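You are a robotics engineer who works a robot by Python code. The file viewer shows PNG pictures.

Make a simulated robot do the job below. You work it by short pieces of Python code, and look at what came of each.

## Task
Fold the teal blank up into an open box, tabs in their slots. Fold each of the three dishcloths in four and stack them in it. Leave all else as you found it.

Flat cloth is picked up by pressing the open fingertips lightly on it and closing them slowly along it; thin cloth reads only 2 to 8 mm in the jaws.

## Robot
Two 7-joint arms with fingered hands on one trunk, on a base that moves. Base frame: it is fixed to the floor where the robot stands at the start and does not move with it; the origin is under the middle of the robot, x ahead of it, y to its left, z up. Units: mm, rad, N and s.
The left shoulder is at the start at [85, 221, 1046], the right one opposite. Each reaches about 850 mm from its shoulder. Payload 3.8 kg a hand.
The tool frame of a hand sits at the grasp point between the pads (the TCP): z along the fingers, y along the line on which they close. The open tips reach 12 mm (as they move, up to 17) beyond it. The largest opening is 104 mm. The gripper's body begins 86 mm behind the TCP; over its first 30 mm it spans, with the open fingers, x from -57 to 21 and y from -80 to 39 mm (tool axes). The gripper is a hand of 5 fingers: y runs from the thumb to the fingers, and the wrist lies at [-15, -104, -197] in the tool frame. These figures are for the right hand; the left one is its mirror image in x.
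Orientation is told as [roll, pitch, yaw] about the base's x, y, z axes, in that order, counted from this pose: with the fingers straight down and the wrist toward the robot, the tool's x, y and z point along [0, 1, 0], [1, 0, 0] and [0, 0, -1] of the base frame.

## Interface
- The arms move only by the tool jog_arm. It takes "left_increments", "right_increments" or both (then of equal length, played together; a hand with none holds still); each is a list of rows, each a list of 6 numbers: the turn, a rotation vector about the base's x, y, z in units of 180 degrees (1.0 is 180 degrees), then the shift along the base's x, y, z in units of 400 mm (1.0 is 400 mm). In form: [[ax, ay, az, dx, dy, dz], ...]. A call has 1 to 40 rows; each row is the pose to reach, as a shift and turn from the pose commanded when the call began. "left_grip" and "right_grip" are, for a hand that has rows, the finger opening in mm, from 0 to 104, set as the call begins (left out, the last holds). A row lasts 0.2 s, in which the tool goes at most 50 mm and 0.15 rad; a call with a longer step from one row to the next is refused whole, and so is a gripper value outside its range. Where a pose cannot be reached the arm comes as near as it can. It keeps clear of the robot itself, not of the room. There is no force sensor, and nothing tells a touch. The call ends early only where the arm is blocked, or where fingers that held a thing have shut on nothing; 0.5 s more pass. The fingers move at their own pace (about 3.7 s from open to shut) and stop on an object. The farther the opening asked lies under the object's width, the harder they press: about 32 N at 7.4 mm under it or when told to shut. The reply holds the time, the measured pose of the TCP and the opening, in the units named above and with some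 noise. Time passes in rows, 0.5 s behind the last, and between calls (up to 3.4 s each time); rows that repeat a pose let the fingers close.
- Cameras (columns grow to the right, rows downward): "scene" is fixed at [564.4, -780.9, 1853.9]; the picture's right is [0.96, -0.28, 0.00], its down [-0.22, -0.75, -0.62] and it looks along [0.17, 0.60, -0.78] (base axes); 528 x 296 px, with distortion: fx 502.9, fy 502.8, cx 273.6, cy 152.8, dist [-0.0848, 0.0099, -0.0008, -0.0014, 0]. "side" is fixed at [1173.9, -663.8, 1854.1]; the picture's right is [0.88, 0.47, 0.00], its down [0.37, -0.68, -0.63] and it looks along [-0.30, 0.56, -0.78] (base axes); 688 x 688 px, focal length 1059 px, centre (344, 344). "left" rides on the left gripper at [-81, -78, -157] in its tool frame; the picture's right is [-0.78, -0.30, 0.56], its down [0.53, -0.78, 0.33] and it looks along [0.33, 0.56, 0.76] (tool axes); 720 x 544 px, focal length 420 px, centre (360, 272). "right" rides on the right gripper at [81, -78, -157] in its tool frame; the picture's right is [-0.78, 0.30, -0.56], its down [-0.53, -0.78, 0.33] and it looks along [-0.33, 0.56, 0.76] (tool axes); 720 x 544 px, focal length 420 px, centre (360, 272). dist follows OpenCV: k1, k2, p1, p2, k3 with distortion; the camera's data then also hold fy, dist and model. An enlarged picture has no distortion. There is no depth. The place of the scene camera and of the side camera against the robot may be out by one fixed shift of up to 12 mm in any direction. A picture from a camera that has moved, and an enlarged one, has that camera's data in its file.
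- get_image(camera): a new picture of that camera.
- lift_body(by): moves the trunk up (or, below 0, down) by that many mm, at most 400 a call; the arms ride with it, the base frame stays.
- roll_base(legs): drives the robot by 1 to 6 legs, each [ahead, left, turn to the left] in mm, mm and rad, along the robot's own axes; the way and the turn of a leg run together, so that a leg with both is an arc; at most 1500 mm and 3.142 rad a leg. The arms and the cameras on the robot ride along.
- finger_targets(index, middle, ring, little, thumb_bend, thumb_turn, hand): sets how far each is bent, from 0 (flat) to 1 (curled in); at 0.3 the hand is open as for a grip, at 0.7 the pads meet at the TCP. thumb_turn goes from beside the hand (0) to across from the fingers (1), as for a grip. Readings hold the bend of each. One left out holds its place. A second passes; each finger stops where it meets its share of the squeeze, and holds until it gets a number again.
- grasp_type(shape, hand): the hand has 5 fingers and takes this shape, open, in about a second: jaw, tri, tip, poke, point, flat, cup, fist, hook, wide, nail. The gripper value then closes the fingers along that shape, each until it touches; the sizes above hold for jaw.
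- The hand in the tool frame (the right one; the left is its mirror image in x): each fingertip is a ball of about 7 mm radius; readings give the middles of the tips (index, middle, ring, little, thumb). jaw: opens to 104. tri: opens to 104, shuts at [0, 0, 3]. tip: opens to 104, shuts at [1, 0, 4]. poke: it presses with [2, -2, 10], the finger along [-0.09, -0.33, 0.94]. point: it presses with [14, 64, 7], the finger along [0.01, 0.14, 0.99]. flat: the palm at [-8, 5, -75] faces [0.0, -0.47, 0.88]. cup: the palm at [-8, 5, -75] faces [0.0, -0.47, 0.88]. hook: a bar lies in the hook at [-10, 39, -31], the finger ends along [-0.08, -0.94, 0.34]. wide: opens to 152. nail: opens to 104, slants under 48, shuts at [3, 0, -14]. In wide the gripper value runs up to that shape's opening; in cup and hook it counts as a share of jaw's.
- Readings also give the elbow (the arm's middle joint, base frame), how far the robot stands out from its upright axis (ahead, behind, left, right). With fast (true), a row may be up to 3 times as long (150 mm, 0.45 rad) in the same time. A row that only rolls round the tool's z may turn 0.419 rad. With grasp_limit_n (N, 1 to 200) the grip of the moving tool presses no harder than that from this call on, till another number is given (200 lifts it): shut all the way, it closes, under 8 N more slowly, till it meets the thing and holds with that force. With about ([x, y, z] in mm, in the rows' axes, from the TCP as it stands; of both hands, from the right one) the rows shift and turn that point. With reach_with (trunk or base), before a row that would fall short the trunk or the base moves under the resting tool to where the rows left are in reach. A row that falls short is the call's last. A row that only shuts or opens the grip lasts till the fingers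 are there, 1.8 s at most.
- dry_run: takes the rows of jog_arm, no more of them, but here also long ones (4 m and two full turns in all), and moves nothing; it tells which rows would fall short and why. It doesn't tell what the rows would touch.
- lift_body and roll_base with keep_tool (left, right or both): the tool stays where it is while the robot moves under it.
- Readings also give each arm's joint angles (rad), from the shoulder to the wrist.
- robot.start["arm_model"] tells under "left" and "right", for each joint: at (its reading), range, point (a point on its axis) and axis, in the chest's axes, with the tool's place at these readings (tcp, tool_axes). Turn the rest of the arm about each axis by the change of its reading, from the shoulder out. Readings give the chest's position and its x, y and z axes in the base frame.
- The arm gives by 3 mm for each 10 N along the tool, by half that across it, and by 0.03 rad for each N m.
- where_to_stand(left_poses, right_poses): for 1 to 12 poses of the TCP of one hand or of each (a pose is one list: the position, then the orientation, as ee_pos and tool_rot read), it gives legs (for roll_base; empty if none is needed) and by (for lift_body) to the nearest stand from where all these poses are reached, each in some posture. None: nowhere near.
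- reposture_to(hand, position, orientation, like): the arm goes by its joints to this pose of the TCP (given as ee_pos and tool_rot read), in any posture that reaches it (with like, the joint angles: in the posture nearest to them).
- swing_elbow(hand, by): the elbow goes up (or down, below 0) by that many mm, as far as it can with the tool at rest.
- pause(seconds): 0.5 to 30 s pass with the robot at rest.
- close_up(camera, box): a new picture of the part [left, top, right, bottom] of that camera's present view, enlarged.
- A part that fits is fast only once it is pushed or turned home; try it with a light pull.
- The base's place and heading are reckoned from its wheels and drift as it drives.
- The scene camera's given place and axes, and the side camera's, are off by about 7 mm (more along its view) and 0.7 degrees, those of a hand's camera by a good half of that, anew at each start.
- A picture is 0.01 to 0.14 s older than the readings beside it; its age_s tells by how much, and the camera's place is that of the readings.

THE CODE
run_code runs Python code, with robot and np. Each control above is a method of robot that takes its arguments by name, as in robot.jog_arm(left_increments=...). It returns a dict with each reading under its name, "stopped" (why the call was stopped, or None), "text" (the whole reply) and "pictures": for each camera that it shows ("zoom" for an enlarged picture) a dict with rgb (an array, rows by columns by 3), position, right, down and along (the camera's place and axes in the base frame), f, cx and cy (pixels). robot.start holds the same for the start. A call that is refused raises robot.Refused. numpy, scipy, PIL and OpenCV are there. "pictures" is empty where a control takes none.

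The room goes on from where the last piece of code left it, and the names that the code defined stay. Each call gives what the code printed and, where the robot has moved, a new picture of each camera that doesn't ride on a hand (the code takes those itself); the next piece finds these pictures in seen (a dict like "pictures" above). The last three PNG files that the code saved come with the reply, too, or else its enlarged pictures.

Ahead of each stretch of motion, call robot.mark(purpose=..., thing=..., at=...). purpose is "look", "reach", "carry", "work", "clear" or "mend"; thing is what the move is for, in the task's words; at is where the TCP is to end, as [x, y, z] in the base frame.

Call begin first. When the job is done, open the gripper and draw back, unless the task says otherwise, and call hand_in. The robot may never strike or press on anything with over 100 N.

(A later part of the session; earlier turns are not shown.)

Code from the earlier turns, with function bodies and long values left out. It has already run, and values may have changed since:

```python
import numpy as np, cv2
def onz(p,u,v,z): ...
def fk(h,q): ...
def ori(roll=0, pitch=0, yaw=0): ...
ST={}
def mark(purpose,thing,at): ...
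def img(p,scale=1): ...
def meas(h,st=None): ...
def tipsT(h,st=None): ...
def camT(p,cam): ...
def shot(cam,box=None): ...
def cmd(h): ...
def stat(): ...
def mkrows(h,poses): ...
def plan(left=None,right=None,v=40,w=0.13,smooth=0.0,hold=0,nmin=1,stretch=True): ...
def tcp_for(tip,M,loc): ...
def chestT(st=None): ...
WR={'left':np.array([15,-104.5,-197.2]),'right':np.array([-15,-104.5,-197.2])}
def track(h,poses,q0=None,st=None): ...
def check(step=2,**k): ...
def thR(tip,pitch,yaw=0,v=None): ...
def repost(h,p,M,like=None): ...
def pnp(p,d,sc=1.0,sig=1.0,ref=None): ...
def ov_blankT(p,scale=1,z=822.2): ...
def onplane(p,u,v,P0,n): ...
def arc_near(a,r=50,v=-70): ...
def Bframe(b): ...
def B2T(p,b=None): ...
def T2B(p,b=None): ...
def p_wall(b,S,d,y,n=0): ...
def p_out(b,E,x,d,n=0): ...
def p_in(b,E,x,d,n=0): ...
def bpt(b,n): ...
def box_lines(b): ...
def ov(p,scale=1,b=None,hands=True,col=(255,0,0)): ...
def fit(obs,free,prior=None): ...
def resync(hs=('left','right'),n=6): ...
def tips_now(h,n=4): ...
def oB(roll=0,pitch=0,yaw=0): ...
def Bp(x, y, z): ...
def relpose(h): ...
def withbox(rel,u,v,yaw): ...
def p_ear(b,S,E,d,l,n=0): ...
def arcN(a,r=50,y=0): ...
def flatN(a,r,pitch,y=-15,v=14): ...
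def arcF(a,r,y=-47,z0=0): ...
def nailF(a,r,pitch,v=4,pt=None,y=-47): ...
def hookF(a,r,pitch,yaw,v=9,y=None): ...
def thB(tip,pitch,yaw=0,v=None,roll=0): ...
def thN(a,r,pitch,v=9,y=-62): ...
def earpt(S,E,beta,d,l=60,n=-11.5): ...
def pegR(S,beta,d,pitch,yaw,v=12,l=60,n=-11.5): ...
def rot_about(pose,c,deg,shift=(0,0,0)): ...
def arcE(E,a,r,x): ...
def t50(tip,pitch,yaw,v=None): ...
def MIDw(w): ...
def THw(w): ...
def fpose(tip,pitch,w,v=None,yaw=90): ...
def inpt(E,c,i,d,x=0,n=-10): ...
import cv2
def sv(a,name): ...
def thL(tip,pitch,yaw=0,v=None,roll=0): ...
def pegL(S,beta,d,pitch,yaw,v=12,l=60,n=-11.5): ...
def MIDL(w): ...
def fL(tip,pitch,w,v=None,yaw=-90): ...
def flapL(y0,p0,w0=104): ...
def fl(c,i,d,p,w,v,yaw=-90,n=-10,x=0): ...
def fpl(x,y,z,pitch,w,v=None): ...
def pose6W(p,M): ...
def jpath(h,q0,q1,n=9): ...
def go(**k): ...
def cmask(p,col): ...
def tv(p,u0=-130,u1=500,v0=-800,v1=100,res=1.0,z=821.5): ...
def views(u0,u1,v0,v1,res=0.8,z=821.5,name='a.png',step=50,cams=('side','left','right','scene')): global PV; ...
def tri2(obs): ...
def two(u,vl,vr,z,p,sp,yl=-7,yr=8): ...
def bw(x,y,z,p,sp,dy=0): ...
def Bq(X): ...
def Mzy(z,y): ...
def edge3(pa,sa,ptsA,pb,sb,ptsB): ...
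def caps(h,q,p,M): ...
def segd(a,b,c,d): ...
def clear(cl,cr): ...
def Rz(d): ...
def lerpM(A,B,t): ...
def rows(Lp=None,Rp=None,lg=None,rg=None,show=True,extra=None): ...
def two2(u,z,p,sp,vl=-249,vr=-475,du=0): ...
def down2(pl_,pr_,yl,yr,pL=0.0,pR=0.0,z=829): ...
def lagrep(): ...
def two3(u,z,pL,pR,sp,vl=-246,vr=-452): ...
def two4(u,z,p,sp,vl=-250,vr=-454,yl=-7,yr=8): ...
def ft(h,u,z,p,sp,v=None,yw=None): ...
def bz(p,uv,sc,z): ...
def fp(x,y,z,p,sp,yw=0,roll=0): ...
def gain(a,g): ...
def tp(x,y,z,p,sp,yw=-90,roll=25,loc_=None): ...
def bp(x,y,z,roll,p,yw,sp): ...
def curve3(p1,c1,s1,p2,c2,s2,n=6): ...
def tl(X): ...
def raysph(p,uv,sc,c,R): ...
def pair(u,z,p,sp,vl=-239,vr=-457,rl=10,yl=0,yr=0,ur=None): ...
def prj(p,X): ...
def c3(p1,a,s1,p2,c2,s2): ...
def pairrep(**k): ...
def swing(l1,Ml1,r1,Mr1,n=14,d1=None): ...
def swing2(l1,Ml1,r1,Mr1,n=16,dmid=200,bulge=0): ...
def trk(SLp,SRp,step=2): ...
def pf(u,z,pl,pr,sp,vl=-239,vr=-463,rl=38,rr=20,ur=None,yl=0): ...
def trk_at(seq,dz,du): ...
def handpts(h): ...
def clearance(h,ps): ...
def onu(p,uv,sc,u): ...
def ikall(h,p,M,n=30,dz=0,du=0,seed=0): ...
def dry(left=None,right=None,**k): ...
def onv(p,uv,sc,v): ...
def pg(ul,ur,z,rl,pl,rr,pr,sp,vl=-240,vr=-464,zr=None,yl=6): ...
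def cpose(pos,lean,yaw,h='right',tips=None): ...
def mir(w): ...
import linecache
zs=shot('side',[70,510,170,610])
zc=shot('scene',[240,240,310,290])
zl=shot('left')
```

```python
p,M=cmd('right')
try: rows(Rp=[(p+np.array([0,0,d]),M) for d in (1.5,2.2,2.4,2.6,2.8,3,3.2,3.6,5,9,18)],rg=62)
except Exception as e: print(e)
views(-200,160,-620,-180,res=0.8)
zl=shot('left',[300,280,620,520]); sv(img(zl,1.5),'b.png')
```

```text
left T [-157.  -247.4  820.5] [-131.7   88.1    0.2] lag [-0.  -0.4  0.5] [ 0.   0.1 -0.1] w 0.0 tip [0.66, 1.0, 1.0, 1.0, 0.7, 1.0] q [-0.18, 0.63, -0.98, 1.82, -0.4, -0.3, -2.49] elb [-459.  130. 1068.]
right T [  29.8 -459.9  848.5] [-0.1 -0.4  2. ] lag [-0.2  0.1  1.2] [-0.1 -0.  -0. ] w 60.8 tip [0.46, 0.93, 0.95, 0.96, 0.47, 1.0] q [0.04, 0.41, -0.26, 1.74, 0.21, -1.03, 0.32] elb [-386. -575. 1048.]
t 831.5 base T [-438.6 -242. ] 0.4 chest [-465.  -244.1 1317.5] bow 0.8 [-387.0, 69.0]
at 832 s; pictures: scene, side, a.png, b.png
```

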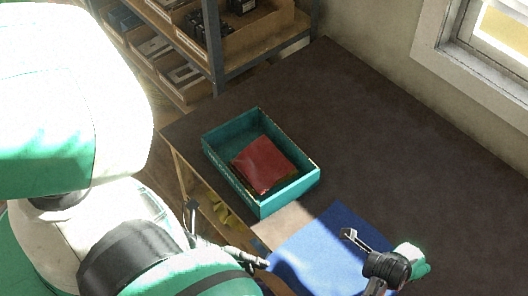

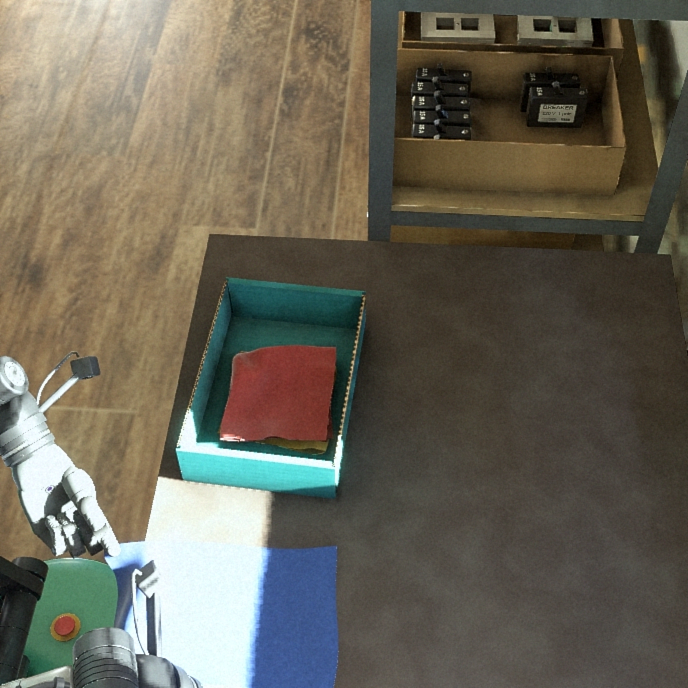

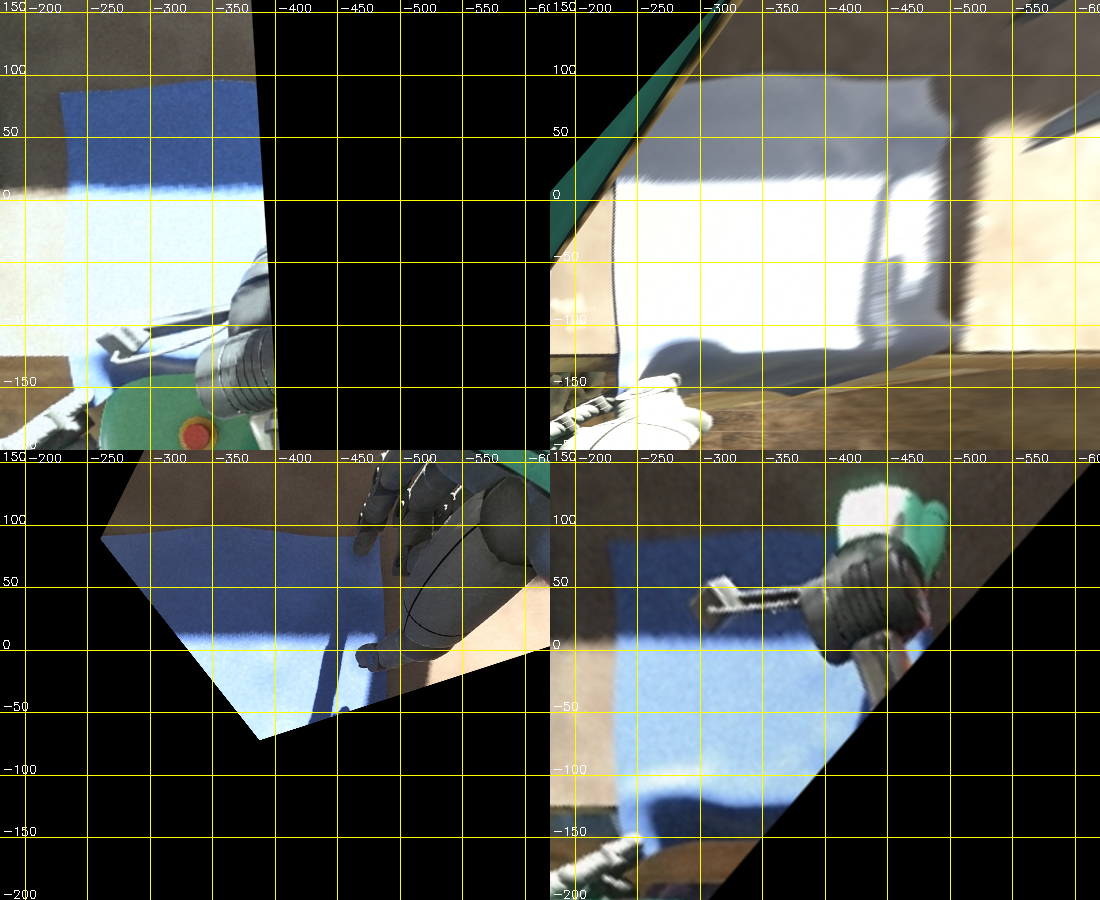

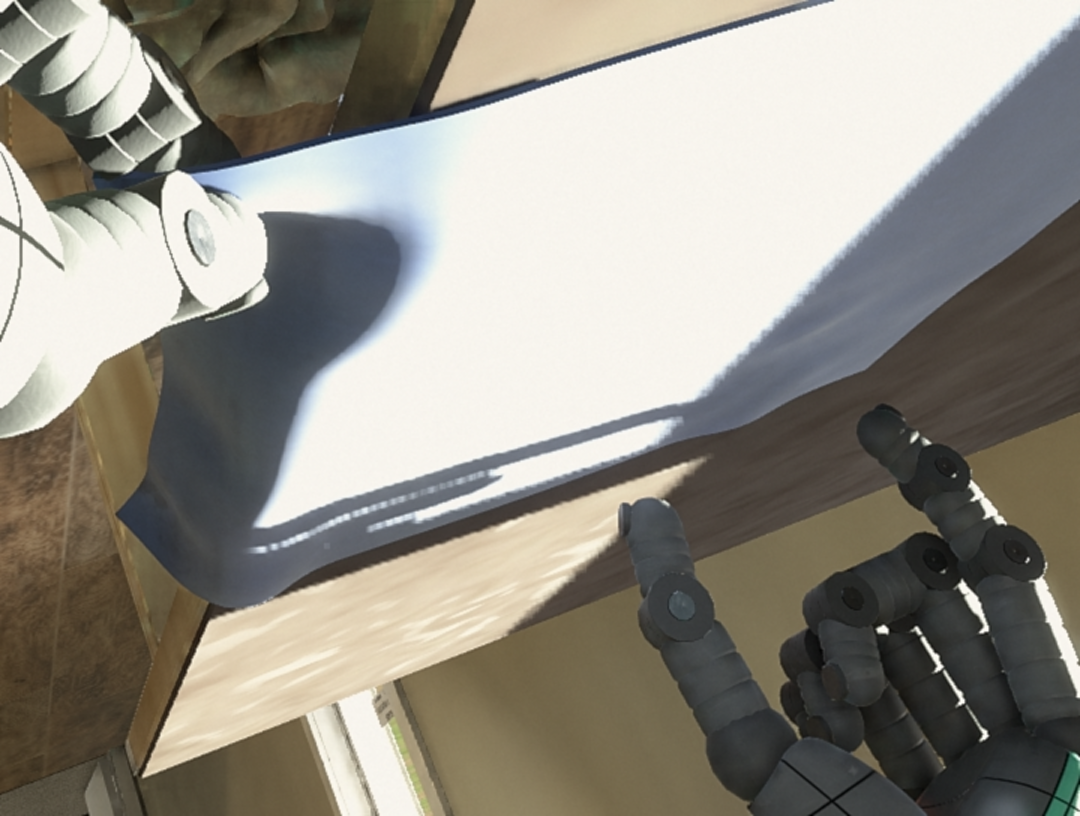

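```python
Mr=ori(20,-72,0)
RP=[([-20,-468,882],ori(10,-18,1),24),([-115,-477,874],ori(18,-44,0),24),([-178,-486,842],ori(20,-63,0),20),([-186,-488,812],Mr,14)]
print(dry(right=RP,smooth=0.5)[:2]); P=plan(right=RP,smooth=0.5); print([c[1] for c in clearance('right',P['right'])])
mark('mend','blue dishcloth right corner',[-139,-475,840])
go(right=RP,smooth=0.5,rg=40)
zl=shot('left',[280,380,440,500]); zr1=shot('right',[150,220,450,447])
sv(np.hstack([gain(img(zl,1),1.3),gain(img(zr1,1),1.5)]),'a.png'); print(tipsT('right')[[0,4]]); print(prj(zl,tipsT('right')[0]),prj(zr1,tipsT('right')[0]),prj(zl,tipsT('right')[4]),prj(zr1,tipsT('right')[4]))
```

```text
(13, 'every row is in reach')
[60, 68, 71, 66, 59, 53, 53, 56, 64, 76, 80, 77, 76]
left T [-156.9 -247.4  820.5] [-131.5   88.1    0.4] lag [ 0.1 -0.4  0.5] [ 0.   0.1 -0.1] w 0.0 tip [0.66, 1.0, 1.0, 1.0, 0.7, 1.0] q [-0.18, 0.63, -0.98, 1.82, -0.4, -0.3, -2.49] elb [-459.  130. 1068.]
right T [-185.1 -488.   812.6] [ 20.3 -72.1  -0.5] lag [0.9 0.  0.6] [ 0.1 -0.1 -0.2] w 40.8 tip [0.54, 0.93, 0.95, 0.96, 0.54, 1.0] q [-0.51, 0.35, -0.18, 1.11, 0.12, 1.38, 0.27] elb [-535. -562. 1064.]
t 834.6 base T [-438.6 -242. ] 0.4 chest [-465.  -244.1 1317.5] bow 0.8 [-387.0, 69.0]
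[[-173.3 -486.4  836.8]
 [-191.2 -487.1  785.4]]
[150.  515.5] [520.7 203.8] [ -2.6 282.5] [433.8 464.5]
at 835 s; pictures: scene, side, a.png
```

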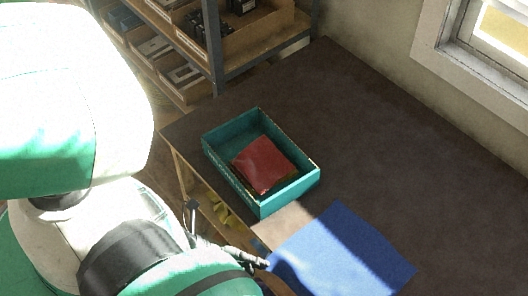

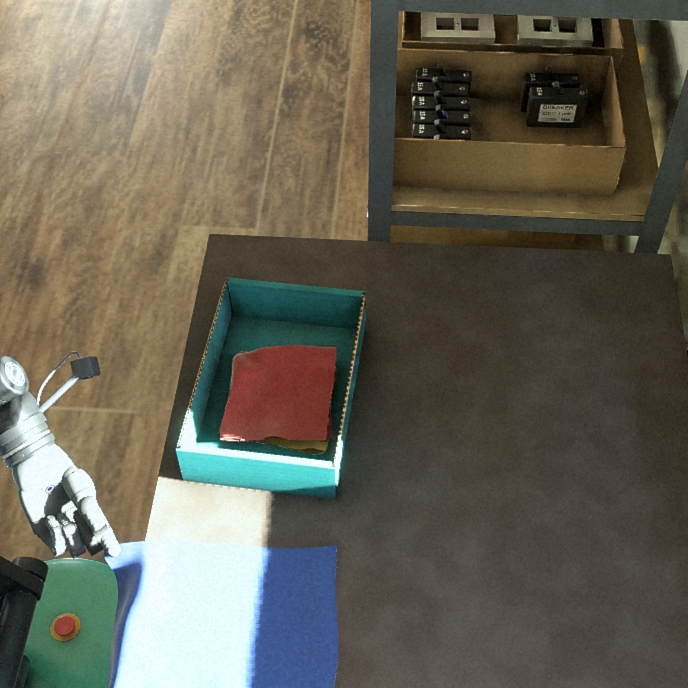

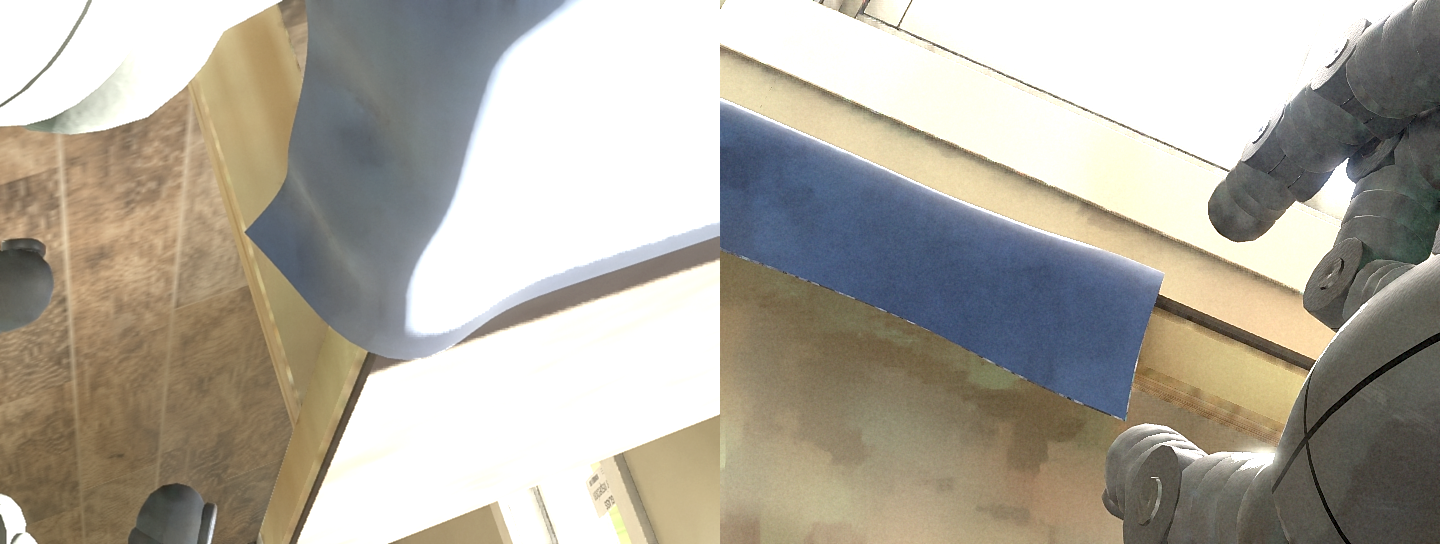

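```python
print(tri2([(zl,(245,231),1),(zr1,(1127-720,419),1)]))
print(tri2([(zl,(410,360),1),(zr1,(1163-720,273),1)]))
print('idx',tri2([(zl,(172,520),1),(zr1,(1238-720,208),1)]), 'thumb',tri2([(zl,(15,287),1),(zr1,(1142-720,460),1)]))
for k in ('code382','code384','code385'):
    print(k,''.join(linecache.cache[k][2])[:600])
```

```text
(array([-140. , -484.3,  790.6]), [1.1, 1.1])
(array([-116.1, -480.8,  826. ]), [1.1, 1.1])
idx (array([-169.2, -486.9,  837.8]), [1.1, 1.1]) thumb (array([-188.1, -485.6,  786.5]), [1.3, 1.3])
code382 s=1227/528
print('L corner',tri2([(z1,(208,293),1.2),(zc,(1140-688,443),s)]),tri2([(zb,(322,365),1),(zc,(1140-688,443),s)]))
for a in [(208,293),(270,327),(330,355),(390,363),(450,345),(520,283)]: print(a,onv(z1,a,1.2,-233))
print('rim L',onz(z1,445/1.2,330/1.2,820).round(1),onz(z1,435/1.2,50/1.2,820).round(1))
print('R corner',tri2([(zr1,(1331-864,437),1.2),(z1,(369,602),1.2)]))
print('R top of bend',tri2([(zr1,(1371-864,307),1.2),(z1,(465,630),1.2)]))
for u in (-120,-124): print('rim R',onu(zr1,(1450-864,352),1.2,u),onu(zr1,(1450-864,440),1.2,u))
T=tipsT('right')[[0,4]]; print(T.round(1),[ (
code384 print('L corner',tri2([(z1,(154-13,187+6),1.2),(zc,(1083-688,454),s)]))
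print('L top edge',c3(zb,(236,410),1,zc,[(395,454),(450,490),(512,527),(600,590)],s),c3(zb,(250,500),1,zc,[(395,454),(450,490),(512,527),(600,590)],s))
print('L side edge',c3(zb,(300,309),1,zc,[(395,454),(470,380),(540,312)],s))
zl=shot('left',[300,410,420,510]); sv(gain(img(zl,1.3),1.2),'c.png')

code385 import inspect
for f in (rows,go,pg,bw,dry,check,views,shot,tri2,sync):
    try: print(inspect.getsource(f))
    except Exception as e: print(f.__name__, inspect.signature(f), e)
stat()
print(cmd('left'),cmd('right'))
at 835 s; pictures: none, as the robot has not moved
```

```python
RP=[([-165,-478,808],Mr,11),([-122,-471,808],Mr,12),([-129,-471,824],Mr,6),([-136,-471,835],Mr,6),([-141,-471,843],Mr,6)]
t=dry(right=RP,smooth=0.25); print(t[:2])
if 'every' in t[1]:
    go(right=RP,smooth=0.25,rg=46)
    zl=shot('left',[270,410,400,530]); zr1=shot('right',[260,330,440,480])
    sv(np.hstack([gain(img(zl,1),1.3),gain(img(zr1,1),1.5)]),'a.png'); print(tipsT('right')[[0,4]])
```

```text
(13, 'every row is in reach')
left T [-157.1 -247.4  820.5] [-131.7   88.1    0.2] lag [-0.1 -0.4  0.5] [ 0.   0.1 -0.1] w 0.0 tip [0.66, 1.0, 1.0, 1.0, 0.7, 1.0] q [-0.18, 0.63, -0.98, 1.82, -0.4, -0.3, -2.49] elb [-459.  130. 1068.]
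right T [-140.8 -470.9  844.3] [ 20.1 -71.9  -0.4] lag [0.2 0.1 1.3] [ 0.   0.1 -0.3] w 45.8 tip [0.52, 0.93, 0.95, 0.96, 0.52, 1.0] q [-0.52, 0.36, -0.16, 1.31, 0.13, 1.2, 0.26] elb [-537. -565. 1066.]
t 837.7 base T [-438.6 -242. ] 0.4 chest [-465.3 -244.1 1317.5] bow 0.8 [-387.0, 69.0]
[[-127.7 -470.5  872.1]
 [-147.7 -469.5  813.8]]
at 838 s; pictures: scene, side, a.png
```

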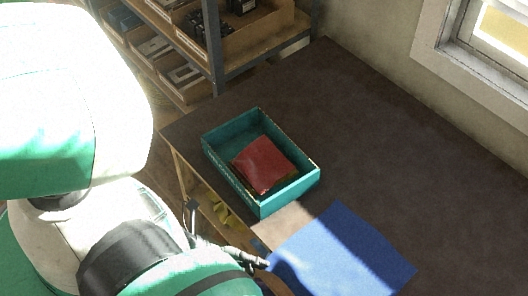

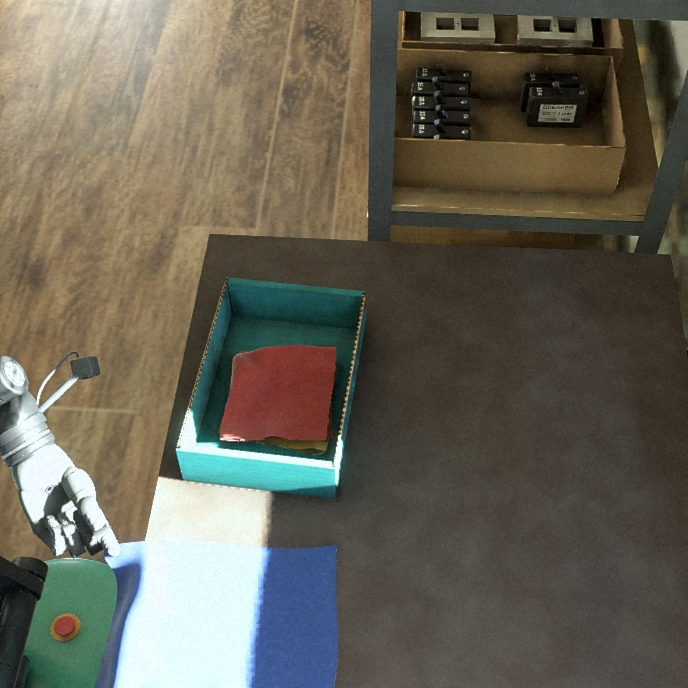

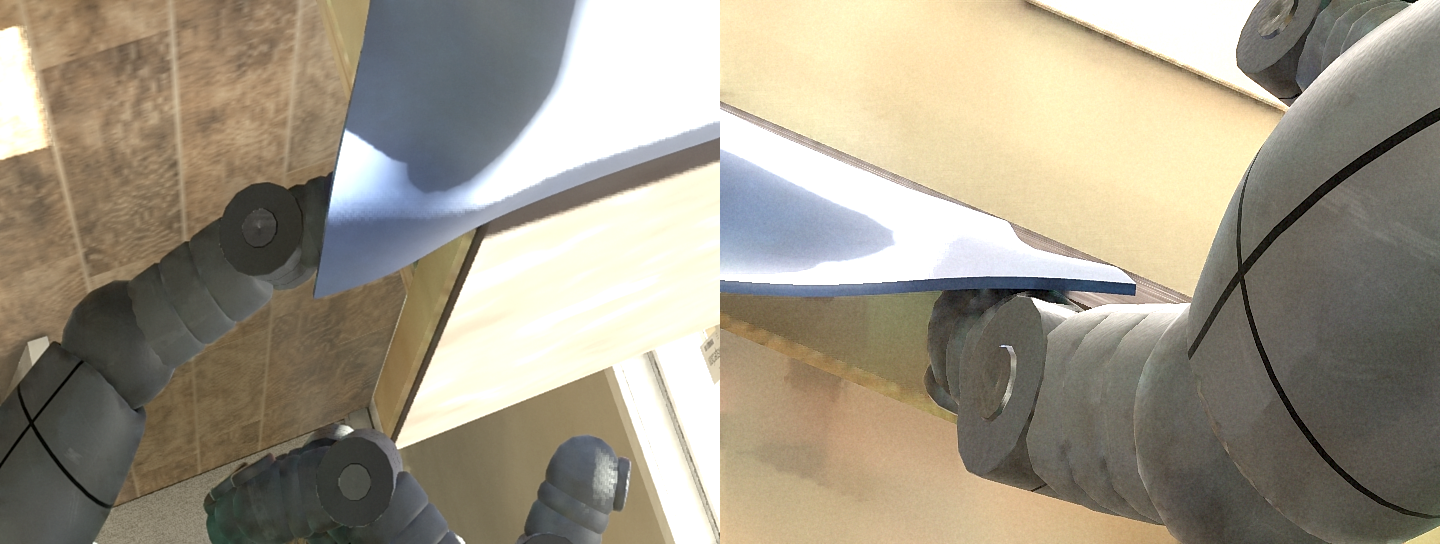

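```python
print(tri2([(zl,(315,296),1),(zr1,(1136-720,289),1)]))
p,M=meas('right'); print(p+M@np.array([0,0,3.]))
print(np.round(ST['right_fingertips'],1)[[0,4]])
```

```text
(array([-159.9, -480.9,  825.3]), [1.4, 1.4])
[-138.1 -469.9  843.4]
[[ -0.8  30.5   3.8]
 [  0.3 -31.1   3.2]]
at 838 s; pictures: none, as the robot has not moved
```

```python
pR,MR=cmd('right')
Rp=[(pR+np.array([-0.33*d,min(3,0.2*d),-d]),MR) for d in (2.5,5.5,8.5,11.5,14.3,17,19,20,20,20)]
try: rows(Rp=Rp,rg=0,extra=dict(grasp_limit_n=8))
except Exception as e: print('EXC',e)
print(np.round(ST['right_fingertips'],1)[[0,4]],np.round(ST['left_fingertips'],1)[[0,4]])
zl=shot('left',[270,410,400,530]); zr1=shot('right',[260,300,440,436])
sv(np.hstack([gain(img(zl,1),1.3),gain(img(zr1,1),1.5)]),'a.png')
```

```text
left T [-157.  -247.4  820.4] [-131.6   88.1    0.3] lag [-0.  -0.4  0.4] [ 0.   0.1 -0.1] w 0.0 tip [0.66, 1.0, 1.0, 1.0, 0.7, 1.0] q [-0.18, 0.63, -0.98, 1.82, -0.4, -0.3, -2.49] elb [-459.  130. 1068.]
right T [-147.  -467.8  823.9] [ 20.2 -71.9  -0.5] lag [0.6 0.2 0.9] [ 0.1  0.1 -0.3] w 0.0 tip [0.67, 0.93, 0.95, 0.96, 0.7, 1.0] q [-0.47, 0.34, -0.18, 1.19, 0.12, 1.26, 0.26] elb [-526. -557. 1058.]
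t 840.1 base T [-438.6 -242. ] 0.4 chest [-465.1 -244.1 1317.5] bow 0.8 [-387.0, 69.0]
[[  2.    4.8   4.4]
 [  0.4 -10.4   4. ]] [[-1.9  7.4  5.4]
 [-0.4 -4.8  2.6]]
at 840 s; pictures: scene, side, a.png
```

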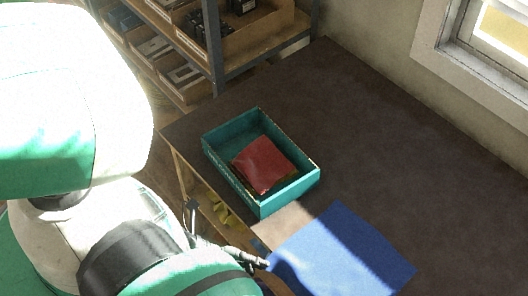

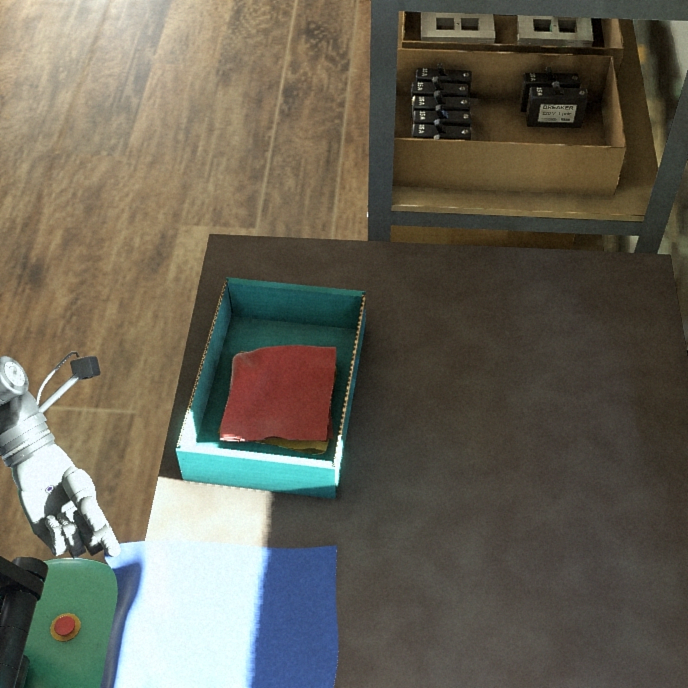

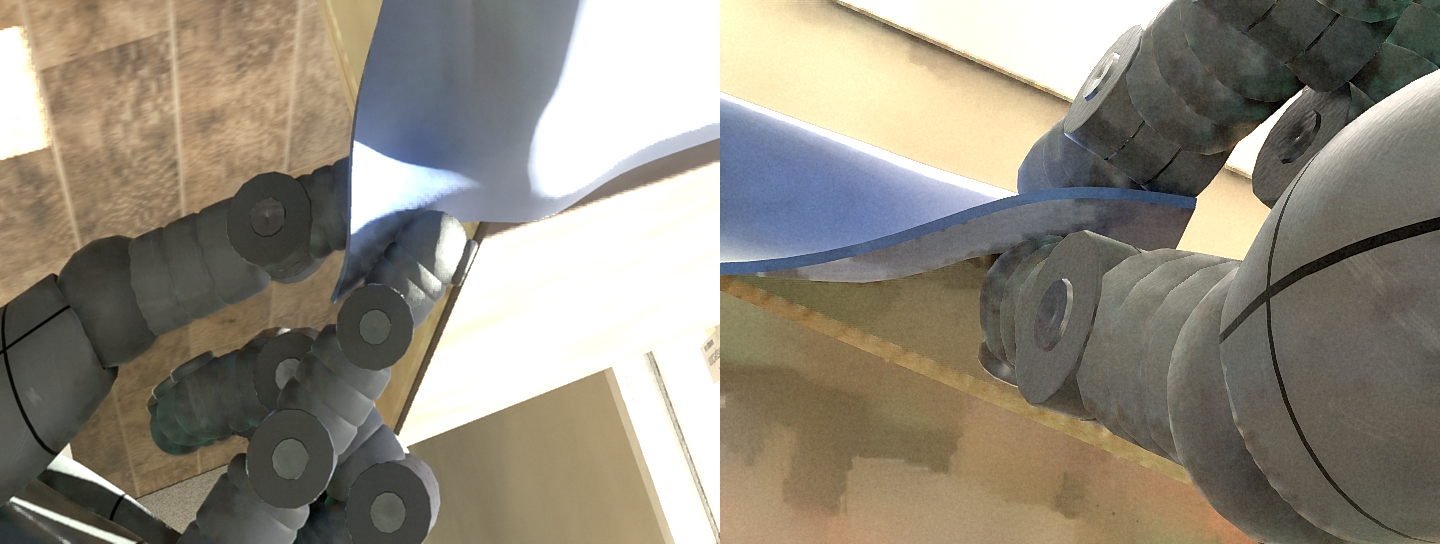

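```python
zl=shot('left',[270,410,400,530]); zr1=shot('right',[260,300,440,436])
sv(np.hstack([gain(img(zl,1),1.3),gain(img(zr1,1),1.5)]),'a.png')
W=[pg(-147,-140,850,50,74,20,-42,14,vl=-246.5,vr=-468,zr=852,yl=1),
   pg(-125,-120,886,50,54,20,-25,16,vl=-245.5,vr=-468,yl=1.5),
   pg(-87,-82,918,48,36,20,-6,16,vl=-244.5,vr=-467,yl=1.5),
   pg(-34,-30,930,44,22,20,10,16,vl=-243,vr=-466,yl=1.5),
   pg(6,11,915,40,16,20,18,13,vl=-242,vr=-465.5,yl=1.5)]
Lw=[w[0] for w in W]; Rw=[w[1] for w in W]
print(dry(left=Lw,right=Rw,smooth=0.4)[:2])
P=plan(left=Lw,right=Rw,smooth=0.4)
print([round(float(np.linalg.norm(a[0]-b[0]))) for a,b in zip(P['left'],P['right'])])
zc=shot('scene',[250,180,440,296]); sv(img(zc,2),'c.png')
```

```text
(17, 'every row is in reach')
[221, 221, 222, 222, 223, 223, 223, 223, 223, 223, 223, 223, 223, 223, 223, 223, 224]
at 840 s; pictures: scene, side, a.png, c.png
```

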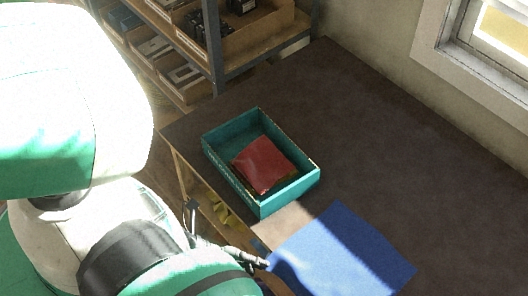

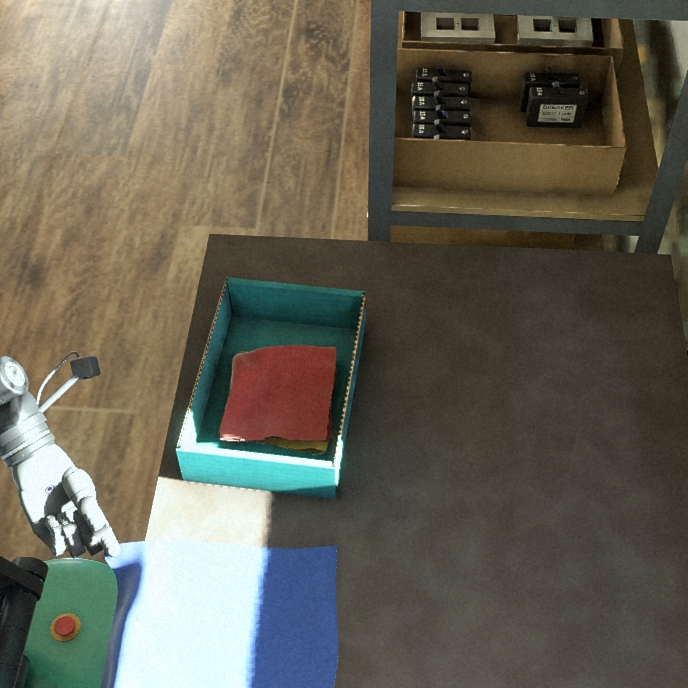

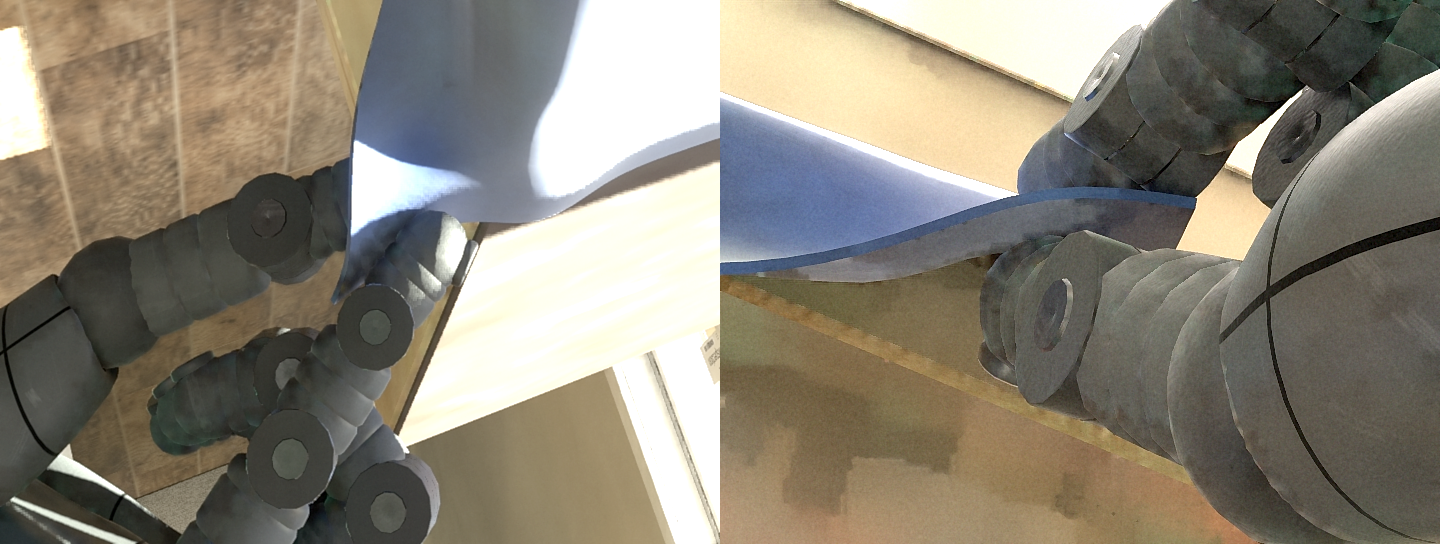

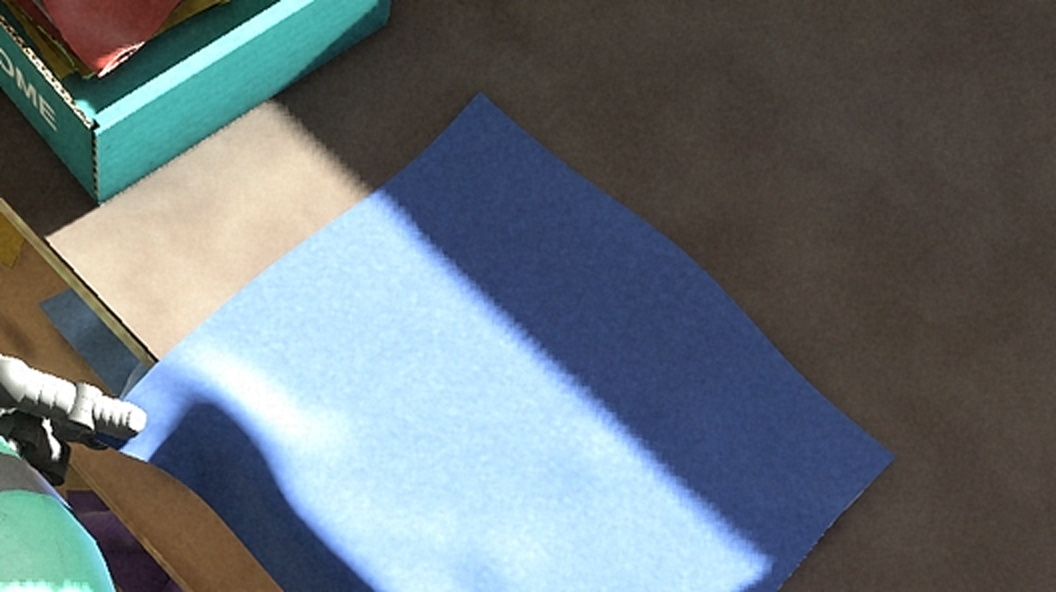

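```python
mark('work','blue dishcloth first fold',[68,-466,847])
go(left=Lw,right=Rw,smooth=0.4)
print(np.round(ST['right_fingertips'],1)[[0,4]],np.round(ST['left_fingertips'],1)[[0,4]])
za=shot('left'); zr=shot('right'); zb=shot('side',[170,470,388,688]); zc=shot('scene',[270,170,440,296])
sv(gain(np.hstack([img(za,1.2),img(zr,1.2)]),1),'a.png'); sv(gain(img(zb),1),'b.png'); sv(gain(img(zc,2),1.0),'c.png')
```

```text
left T [   6.2 -242.2  915.9] [  40.1   16.  -178.5] lag [ 0.2 -0.2  0.9] [-0.1  0.  -0. ] w 0.0 tip [0.65, 1.0, 1.0, 1.0, 0.7, 1.0] q [0.93, 0.38, -1.18, 1.2, 1.7, -1.43, -2.82] elb [-198.   63. 1156.]
right T [  11.6 -465.7  916.2] [19.9 17.9  1.7] lag [ 0.6 -0.2  1.2] [-0.1 -0.1  0.2] w 0.0 tip [0.68, 1.0, 1.0, 1.0, 0.7, 1.0] q [0.3, 0.78, -0.42, 1.7, 0.96, -1.21, 0.51] elb [-336. -661. 1118.]
t 844.1 base T [-438.6 -242. ] 0.4 chest [-464.9 -244.4 1318. ] bow 0.8 [-387.0, 69.0]
[[ 2.   4.8  4.4]
 [ 0.5 -8.7  3.8]] [[-0.9  8.4  4.9]
 [ 1.2 -3.7  3.5]]
at 844 s; pictures: scene, side, a.png, b.png, c.png
```

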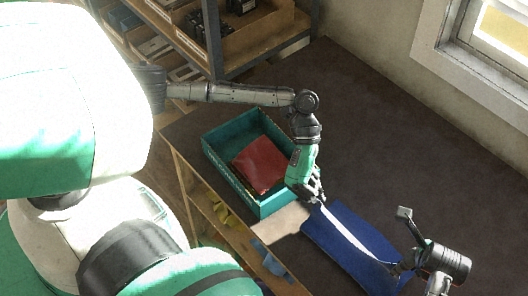

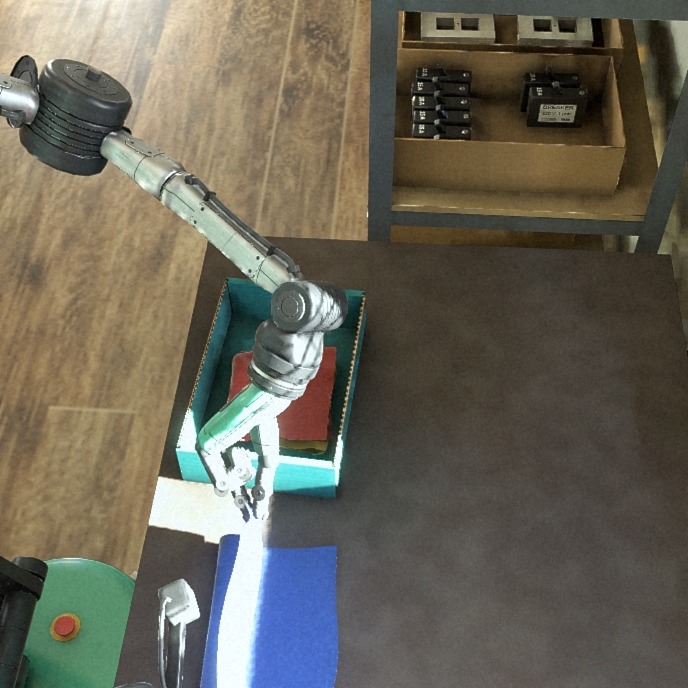

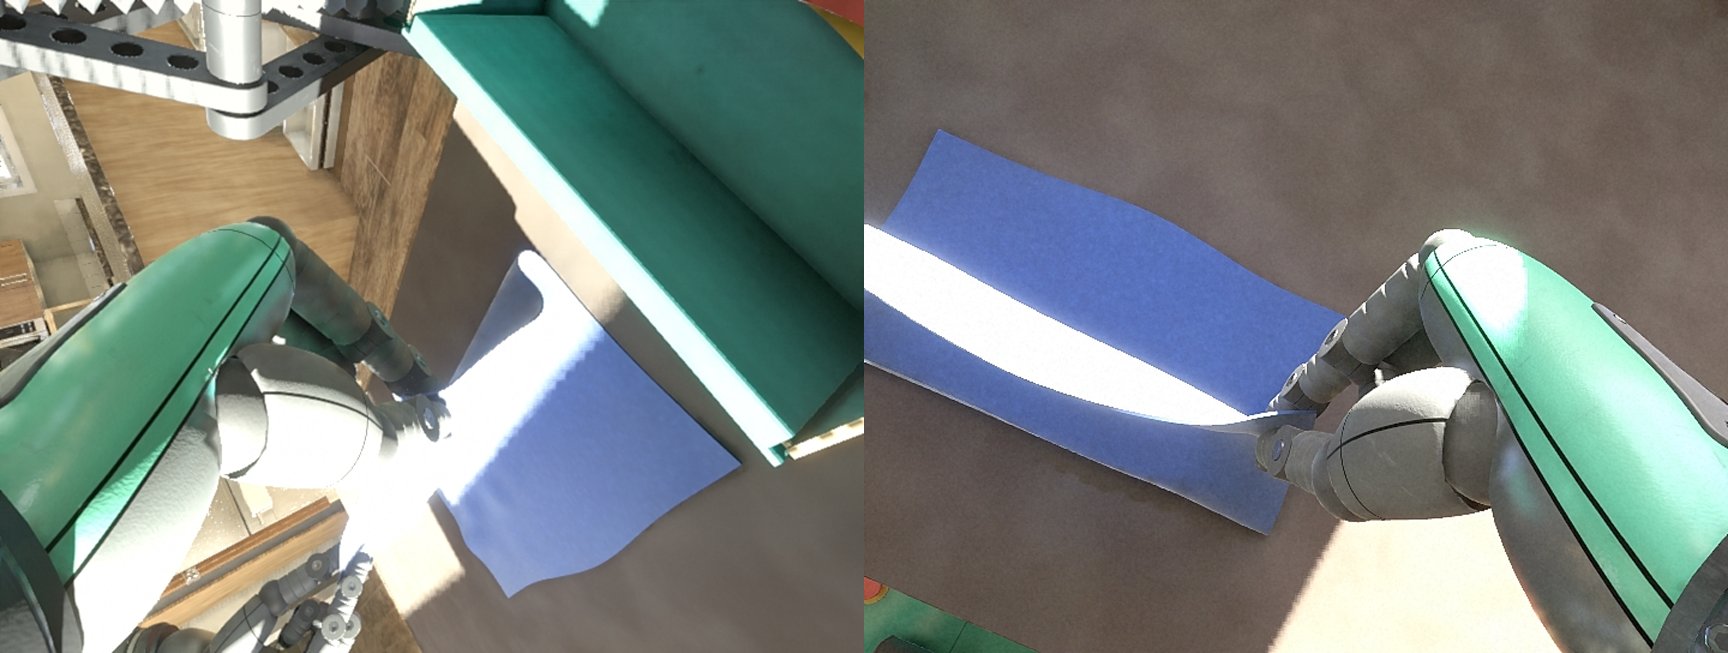

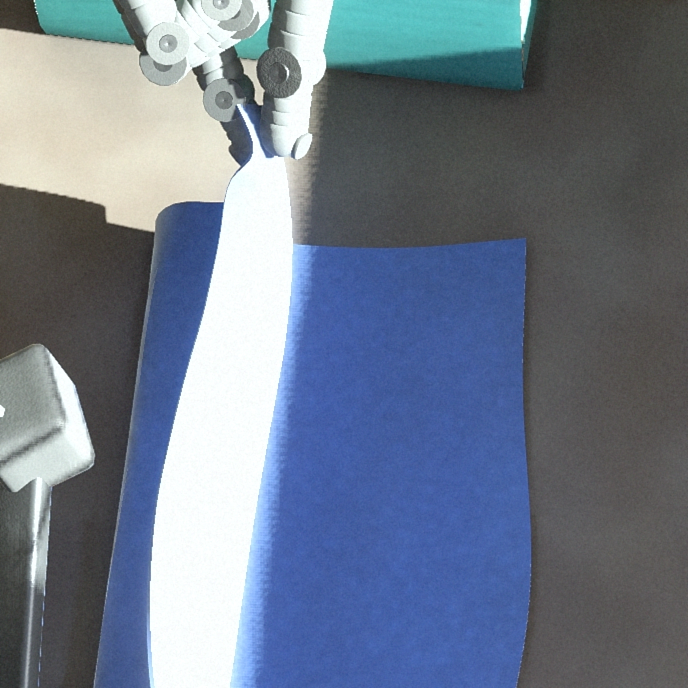

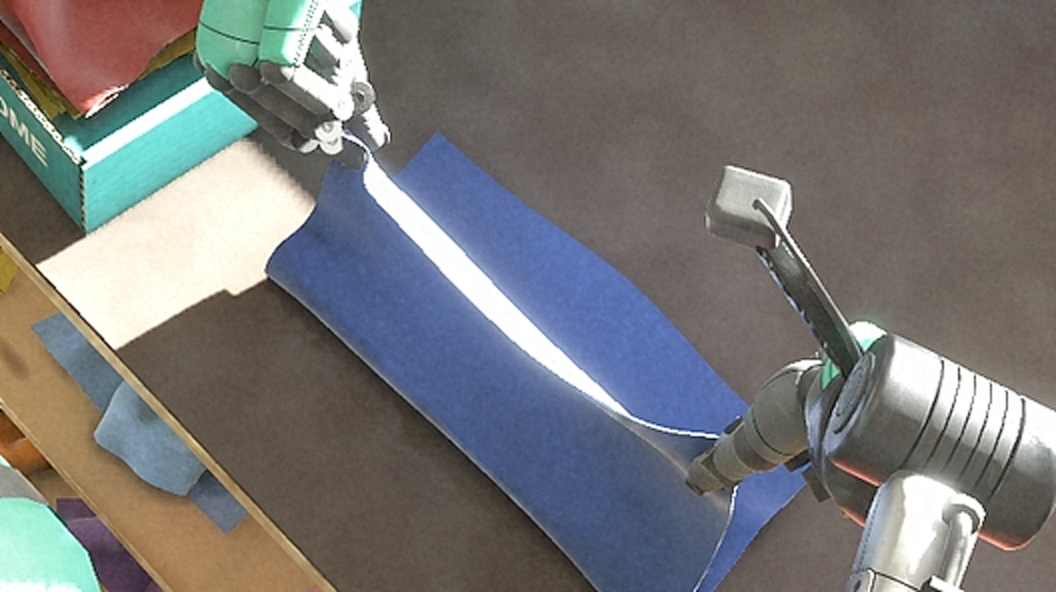

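```python
print('FL',onz(zb,526,238,821.5).round(1),onz(zc,438/2,132/2,821.5).round(1),onz(zr,(939-864)/1.2,129/1.2,821.5).round(1),onz(za,741/1.2,463/1.2,821.5).round(1))
print('FR',onz(za,510/1.2,597/1.2,821.5).round(1),onz(zr,(1345-864)/1.2,318/1.2,821.5).round(1))
s3=[pg(41,46,880,35,6,18,25,11,vl=-240,vr=-465.5,yl=1.5),pg(57,62,858,31,0,16,29,9,vl=-239,vr=-465.5,yl=1.5),pg(61,66,847,30,-2,15,31,6,vl=-238.5,vr=-465.5,yl=1.5)]
s4=[pg(85,90,849,29,8,15,29,9,vl=-237.5,vr=-465,yl=1.5),pg(96,102,878,28,14,15,22,16,vl=-237,vr=-466,yl=1.5),pg(70,85,955,22,20,12,6,24,vl=-235,vr=-472,yl=1.5)]
cp,cM=chestT(None); sh=cp+cM@fk('left',np.array(ST['left_joint angles']))[2][1]; print('shoulder',sh.round())
def dd_(p,M,dz,du=0): return round(float(np.linalg.norm(np.array(p)+M@WR['left']-(sh+np.array([du,0,-dz])))))
print('red ref',dd_([38,-231.5,847],ori(30,-2,-174),70),dd_([63,-229.5,849],ori(29,8,-174),70),dd_([74,-229,878],ori(28,14,-174),70))
for dz in (70,110,150,190): print(dz,[dd_(s[0][0],s[0][1],dz) for s in s3+s4])
print(dry(left=[s[0] for s in s3+s4],right=[s[1] for s in s3+s4],smooth=0.4)[2]['text'][:900])
```

```text
FL [  86.3 -227.1  821.5] [  86.7 -227.8  821.5] [  90.1 -227.5  821.5] [  86.4 -225.9  821.5]
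FR [  89.9 -470.4  821.5] [  91.1 -482.7  821.5]
shoulder [-430.  -17. 1318.]
red ref 624 611 592
70 [597, 640, 654, 641, 621, 561]
110 [586, 628, 641, 629, 612, 556]
150 [577, 618, 631, 620, 604, 555]
190 [571, 610, 623, 613, 600, 556]
left hand would fall short: row 5, 6, 7, 8, 9, 10, 11, 12, 13, 14, 15 (row 5: joint 7 at its end (1 is at the shoulder); short by 8.0 mm and 0.035 rad; another posture of the arm reaches the last pose; with reach_with the robot looks for a place from which the rows are in reach)
left fingertips at the last pose, as now bent (base frame): [[877.0, -211.0, 948.0], [859.0, -203.0, 1010.0], [863.0, -215.0, 1022.0], [866.0, -224.0, 1031.0], [886.0, -207.0, 954.0]]
right fingertips at the last pose, as now bent (base frame): [[1000.0, -408.0, 954.0], [1009.0, -429.0, 1015.0], [1016.0, -445.0, 1018.0], [1021.0, -457.0, 1019.0], [989.0, -416.0, 955.0]]
at 845 s; pictures: scene, side
```

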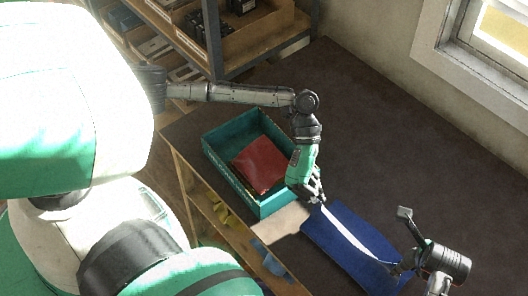

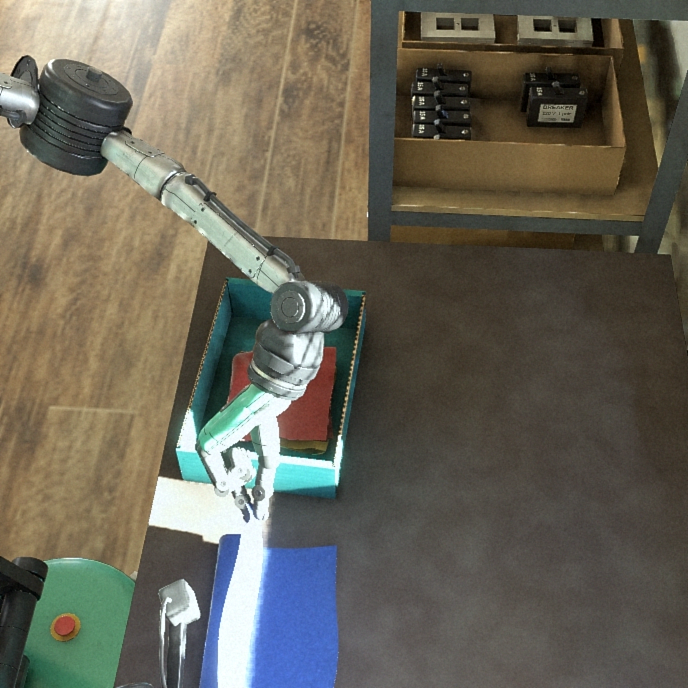

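```python
cur=[(list(cmd('left')[0]),cmd('left')[1],1)]
def trkL(ps,dz,du=0,dv=0):
    pp=[(np.array(ps[0][0],float)+np.array([-du,-dv,dz])*f,ps[0][1]) for f in (0.25,0.5,0.75)]+[(np.array(s[0],float)+np.array([-du,-dv,dz]),s[1]) for s in ps]
    for s,o in zip(ps,track('left',pp)[3:]): print('  ',np.round(s[0]),np.round(o[0],2).tolist(),'err',round(o[1],1),'elb',(o[2]+[du,dv,-dz]).round(),'d',round(o[3]))
for dz,pf_ in ((160,2),(200,0)):
    print(dz,pf_)
    s3=[pg(41,46,880,35,8,18,25,11,vl=-240,vr=-465.5,yl=1.5),pg(57,62,858,31,pf_+2,16,29,9,vl=-239,vr=-465.5,yl=1.5),pg(61,66,847,30,pf_,15,31,6,vl=-238.5,vr=-465.5,yl=1.5)]
    s4=[pg(85,90,849,29,pf_+9,15,29,9,vl=-237.5,vr=-465,yl=1.5),pg(96,102,878,28,pf_+14,15,22,16,vl=-237,vr=-466,yl=1.5),pg(70,85,955,22,20,12,6,24,vl=-235,vr=-472,yl=1.5)]
    trkL(cur+[s[0] for s in s3+s4],dz)
print('red ref'); trkL(cur+[([18,-233,880],ori(35,6,-174),1),([38,-231.5,847],ori(30,-2,-174),1),([63,-229.5,849],ori(29,8,-174),1)],70)
P=plan(left=[s[0] for s in s3+s4],smooth=0.4); print(clearance('left',P['left']))
```

```text
160 2
   [   6. -242.  915.] [1.12, 0.47, -1.07, 1.45, 1.82, -1.61, -2.54] err 0.0 elb [-181.   94. 1047.] d 504
   [  41 -240  880] [1.19, 0.28, -1.13, 1.03, 1.83, -1.72, -2.63] err 0.0 elb [-160.   40. 1057.] d 569
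   [  57 -239  858] [1.25, 0.12, -1.2, 0.71, 1.83, -1.79, -2.73] err 0.0 elb [-150.   -7. 1071.] d 602
   [  61. -238.  847.] [1.28, 0.02, -1.24, 0.5, 1.84, -1.82, -2.81] err 0.0 elb [-148.  -35. 1079.] d 615
   [  85. -238.  849.] [1.29, 0.09, -1.25, 0.64, 1.77, -1.71, -2.8] err 0.0 elb [-147.  -17. 1080.] d 607
   [  96 -237  878] [1.32, 0.15, -1.25, 0.78, 1.74, -1.68, -2.73] err 0.0 elb [-145.    1. 1090.] d 596
   [  70 -235  955] [1.41, 0.28, -1.24, 1.14, 1.75, -1.73, -2.43] err 0.0 elb [-144.   38. 1117.] d 555
200 0
   [   6. -242.  915.] [1.17, 0.47, -1.05, 1.46, 1.86, -1.65, -2.48] err 0.0 elb [-175.   94. 1023.] d 501
   [  41 -240  880] [1.25, 0.29, -1.13, 1.07, 1.88, -1.76, -2.57] err 0.0 elb [-155.   44. 1034.] d 564
   [  57 -239  858] [1.32, 0.12, -1.22, 0.7, 1.9, -1.85, -2.67] err 0.0 elb [-144.   -6. 1051.] d 603
   [  61. -238.  847.] [1.35, 0.03, -1.27, 0.51, 1.93, -1.88, -2.75] err 0.0 elb [-143.  -33. 1058.] d 615
   [  85. -238.  849.] [1.37, 0.09, -1.3, 0.63, 1.88, -1.77, -2.76] err 0.0 elb [-142.  -17. 1062.] d 608
   [  96 -237  878] [1.41, 0.14, -1.31, 0.75, 1.86, -1.73, -2.7] err 0.0 elb [-140.   -2. 1076.] d 599
   [  70 -235  955] [1.52, 0.28, -1.3, 1.12, 1.86, -1.74, -2.41] err 0.0 elb [-142.   39. 1108.] d 557
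red ref
   [   6. -242.  915.] [1.0, 0.44, -1.13, 1.34, 1.74, -1.51, -2.69] err 0.0 elb [-194.   85. 1105.] d 523
   [  18 -233  880] [1.02, 0.32, -1.15, 1.06, 1.77, -1.59, -2.66] err 0.0 elb [-183.   51. 1104.] d 566
   [  38. -232.  847.] [1.15, -0.07, -1.19, 0.26, 1.75, -1.75, -2.94] err 0.8 elb [-162.  -63. 1137.] d 624
   [  63. -230.  849.] [1.12, 0.08, -1.2, 0.58, 1.69, -1.61, -2.83] err 0.0 elb [-163.  -20. 1126.] d 611
[(48, 91, -258), (45, 85, -259), (42, 79, -259), (40, 73, -260), (35, 67, -261), (32, 62, -262), (32, 56, -264), (29, 51, -264), (26, 46, -265), (23, 43, -265), (21, 41, -265), (20, 40, -265), (23, 46, -266), (33, 59, -266), (39, 77, -267), (52, 98, -268), (69, 120, -270), (83, 142, -271)]
at 845 s; pictures: none, as the robot has not moved
```

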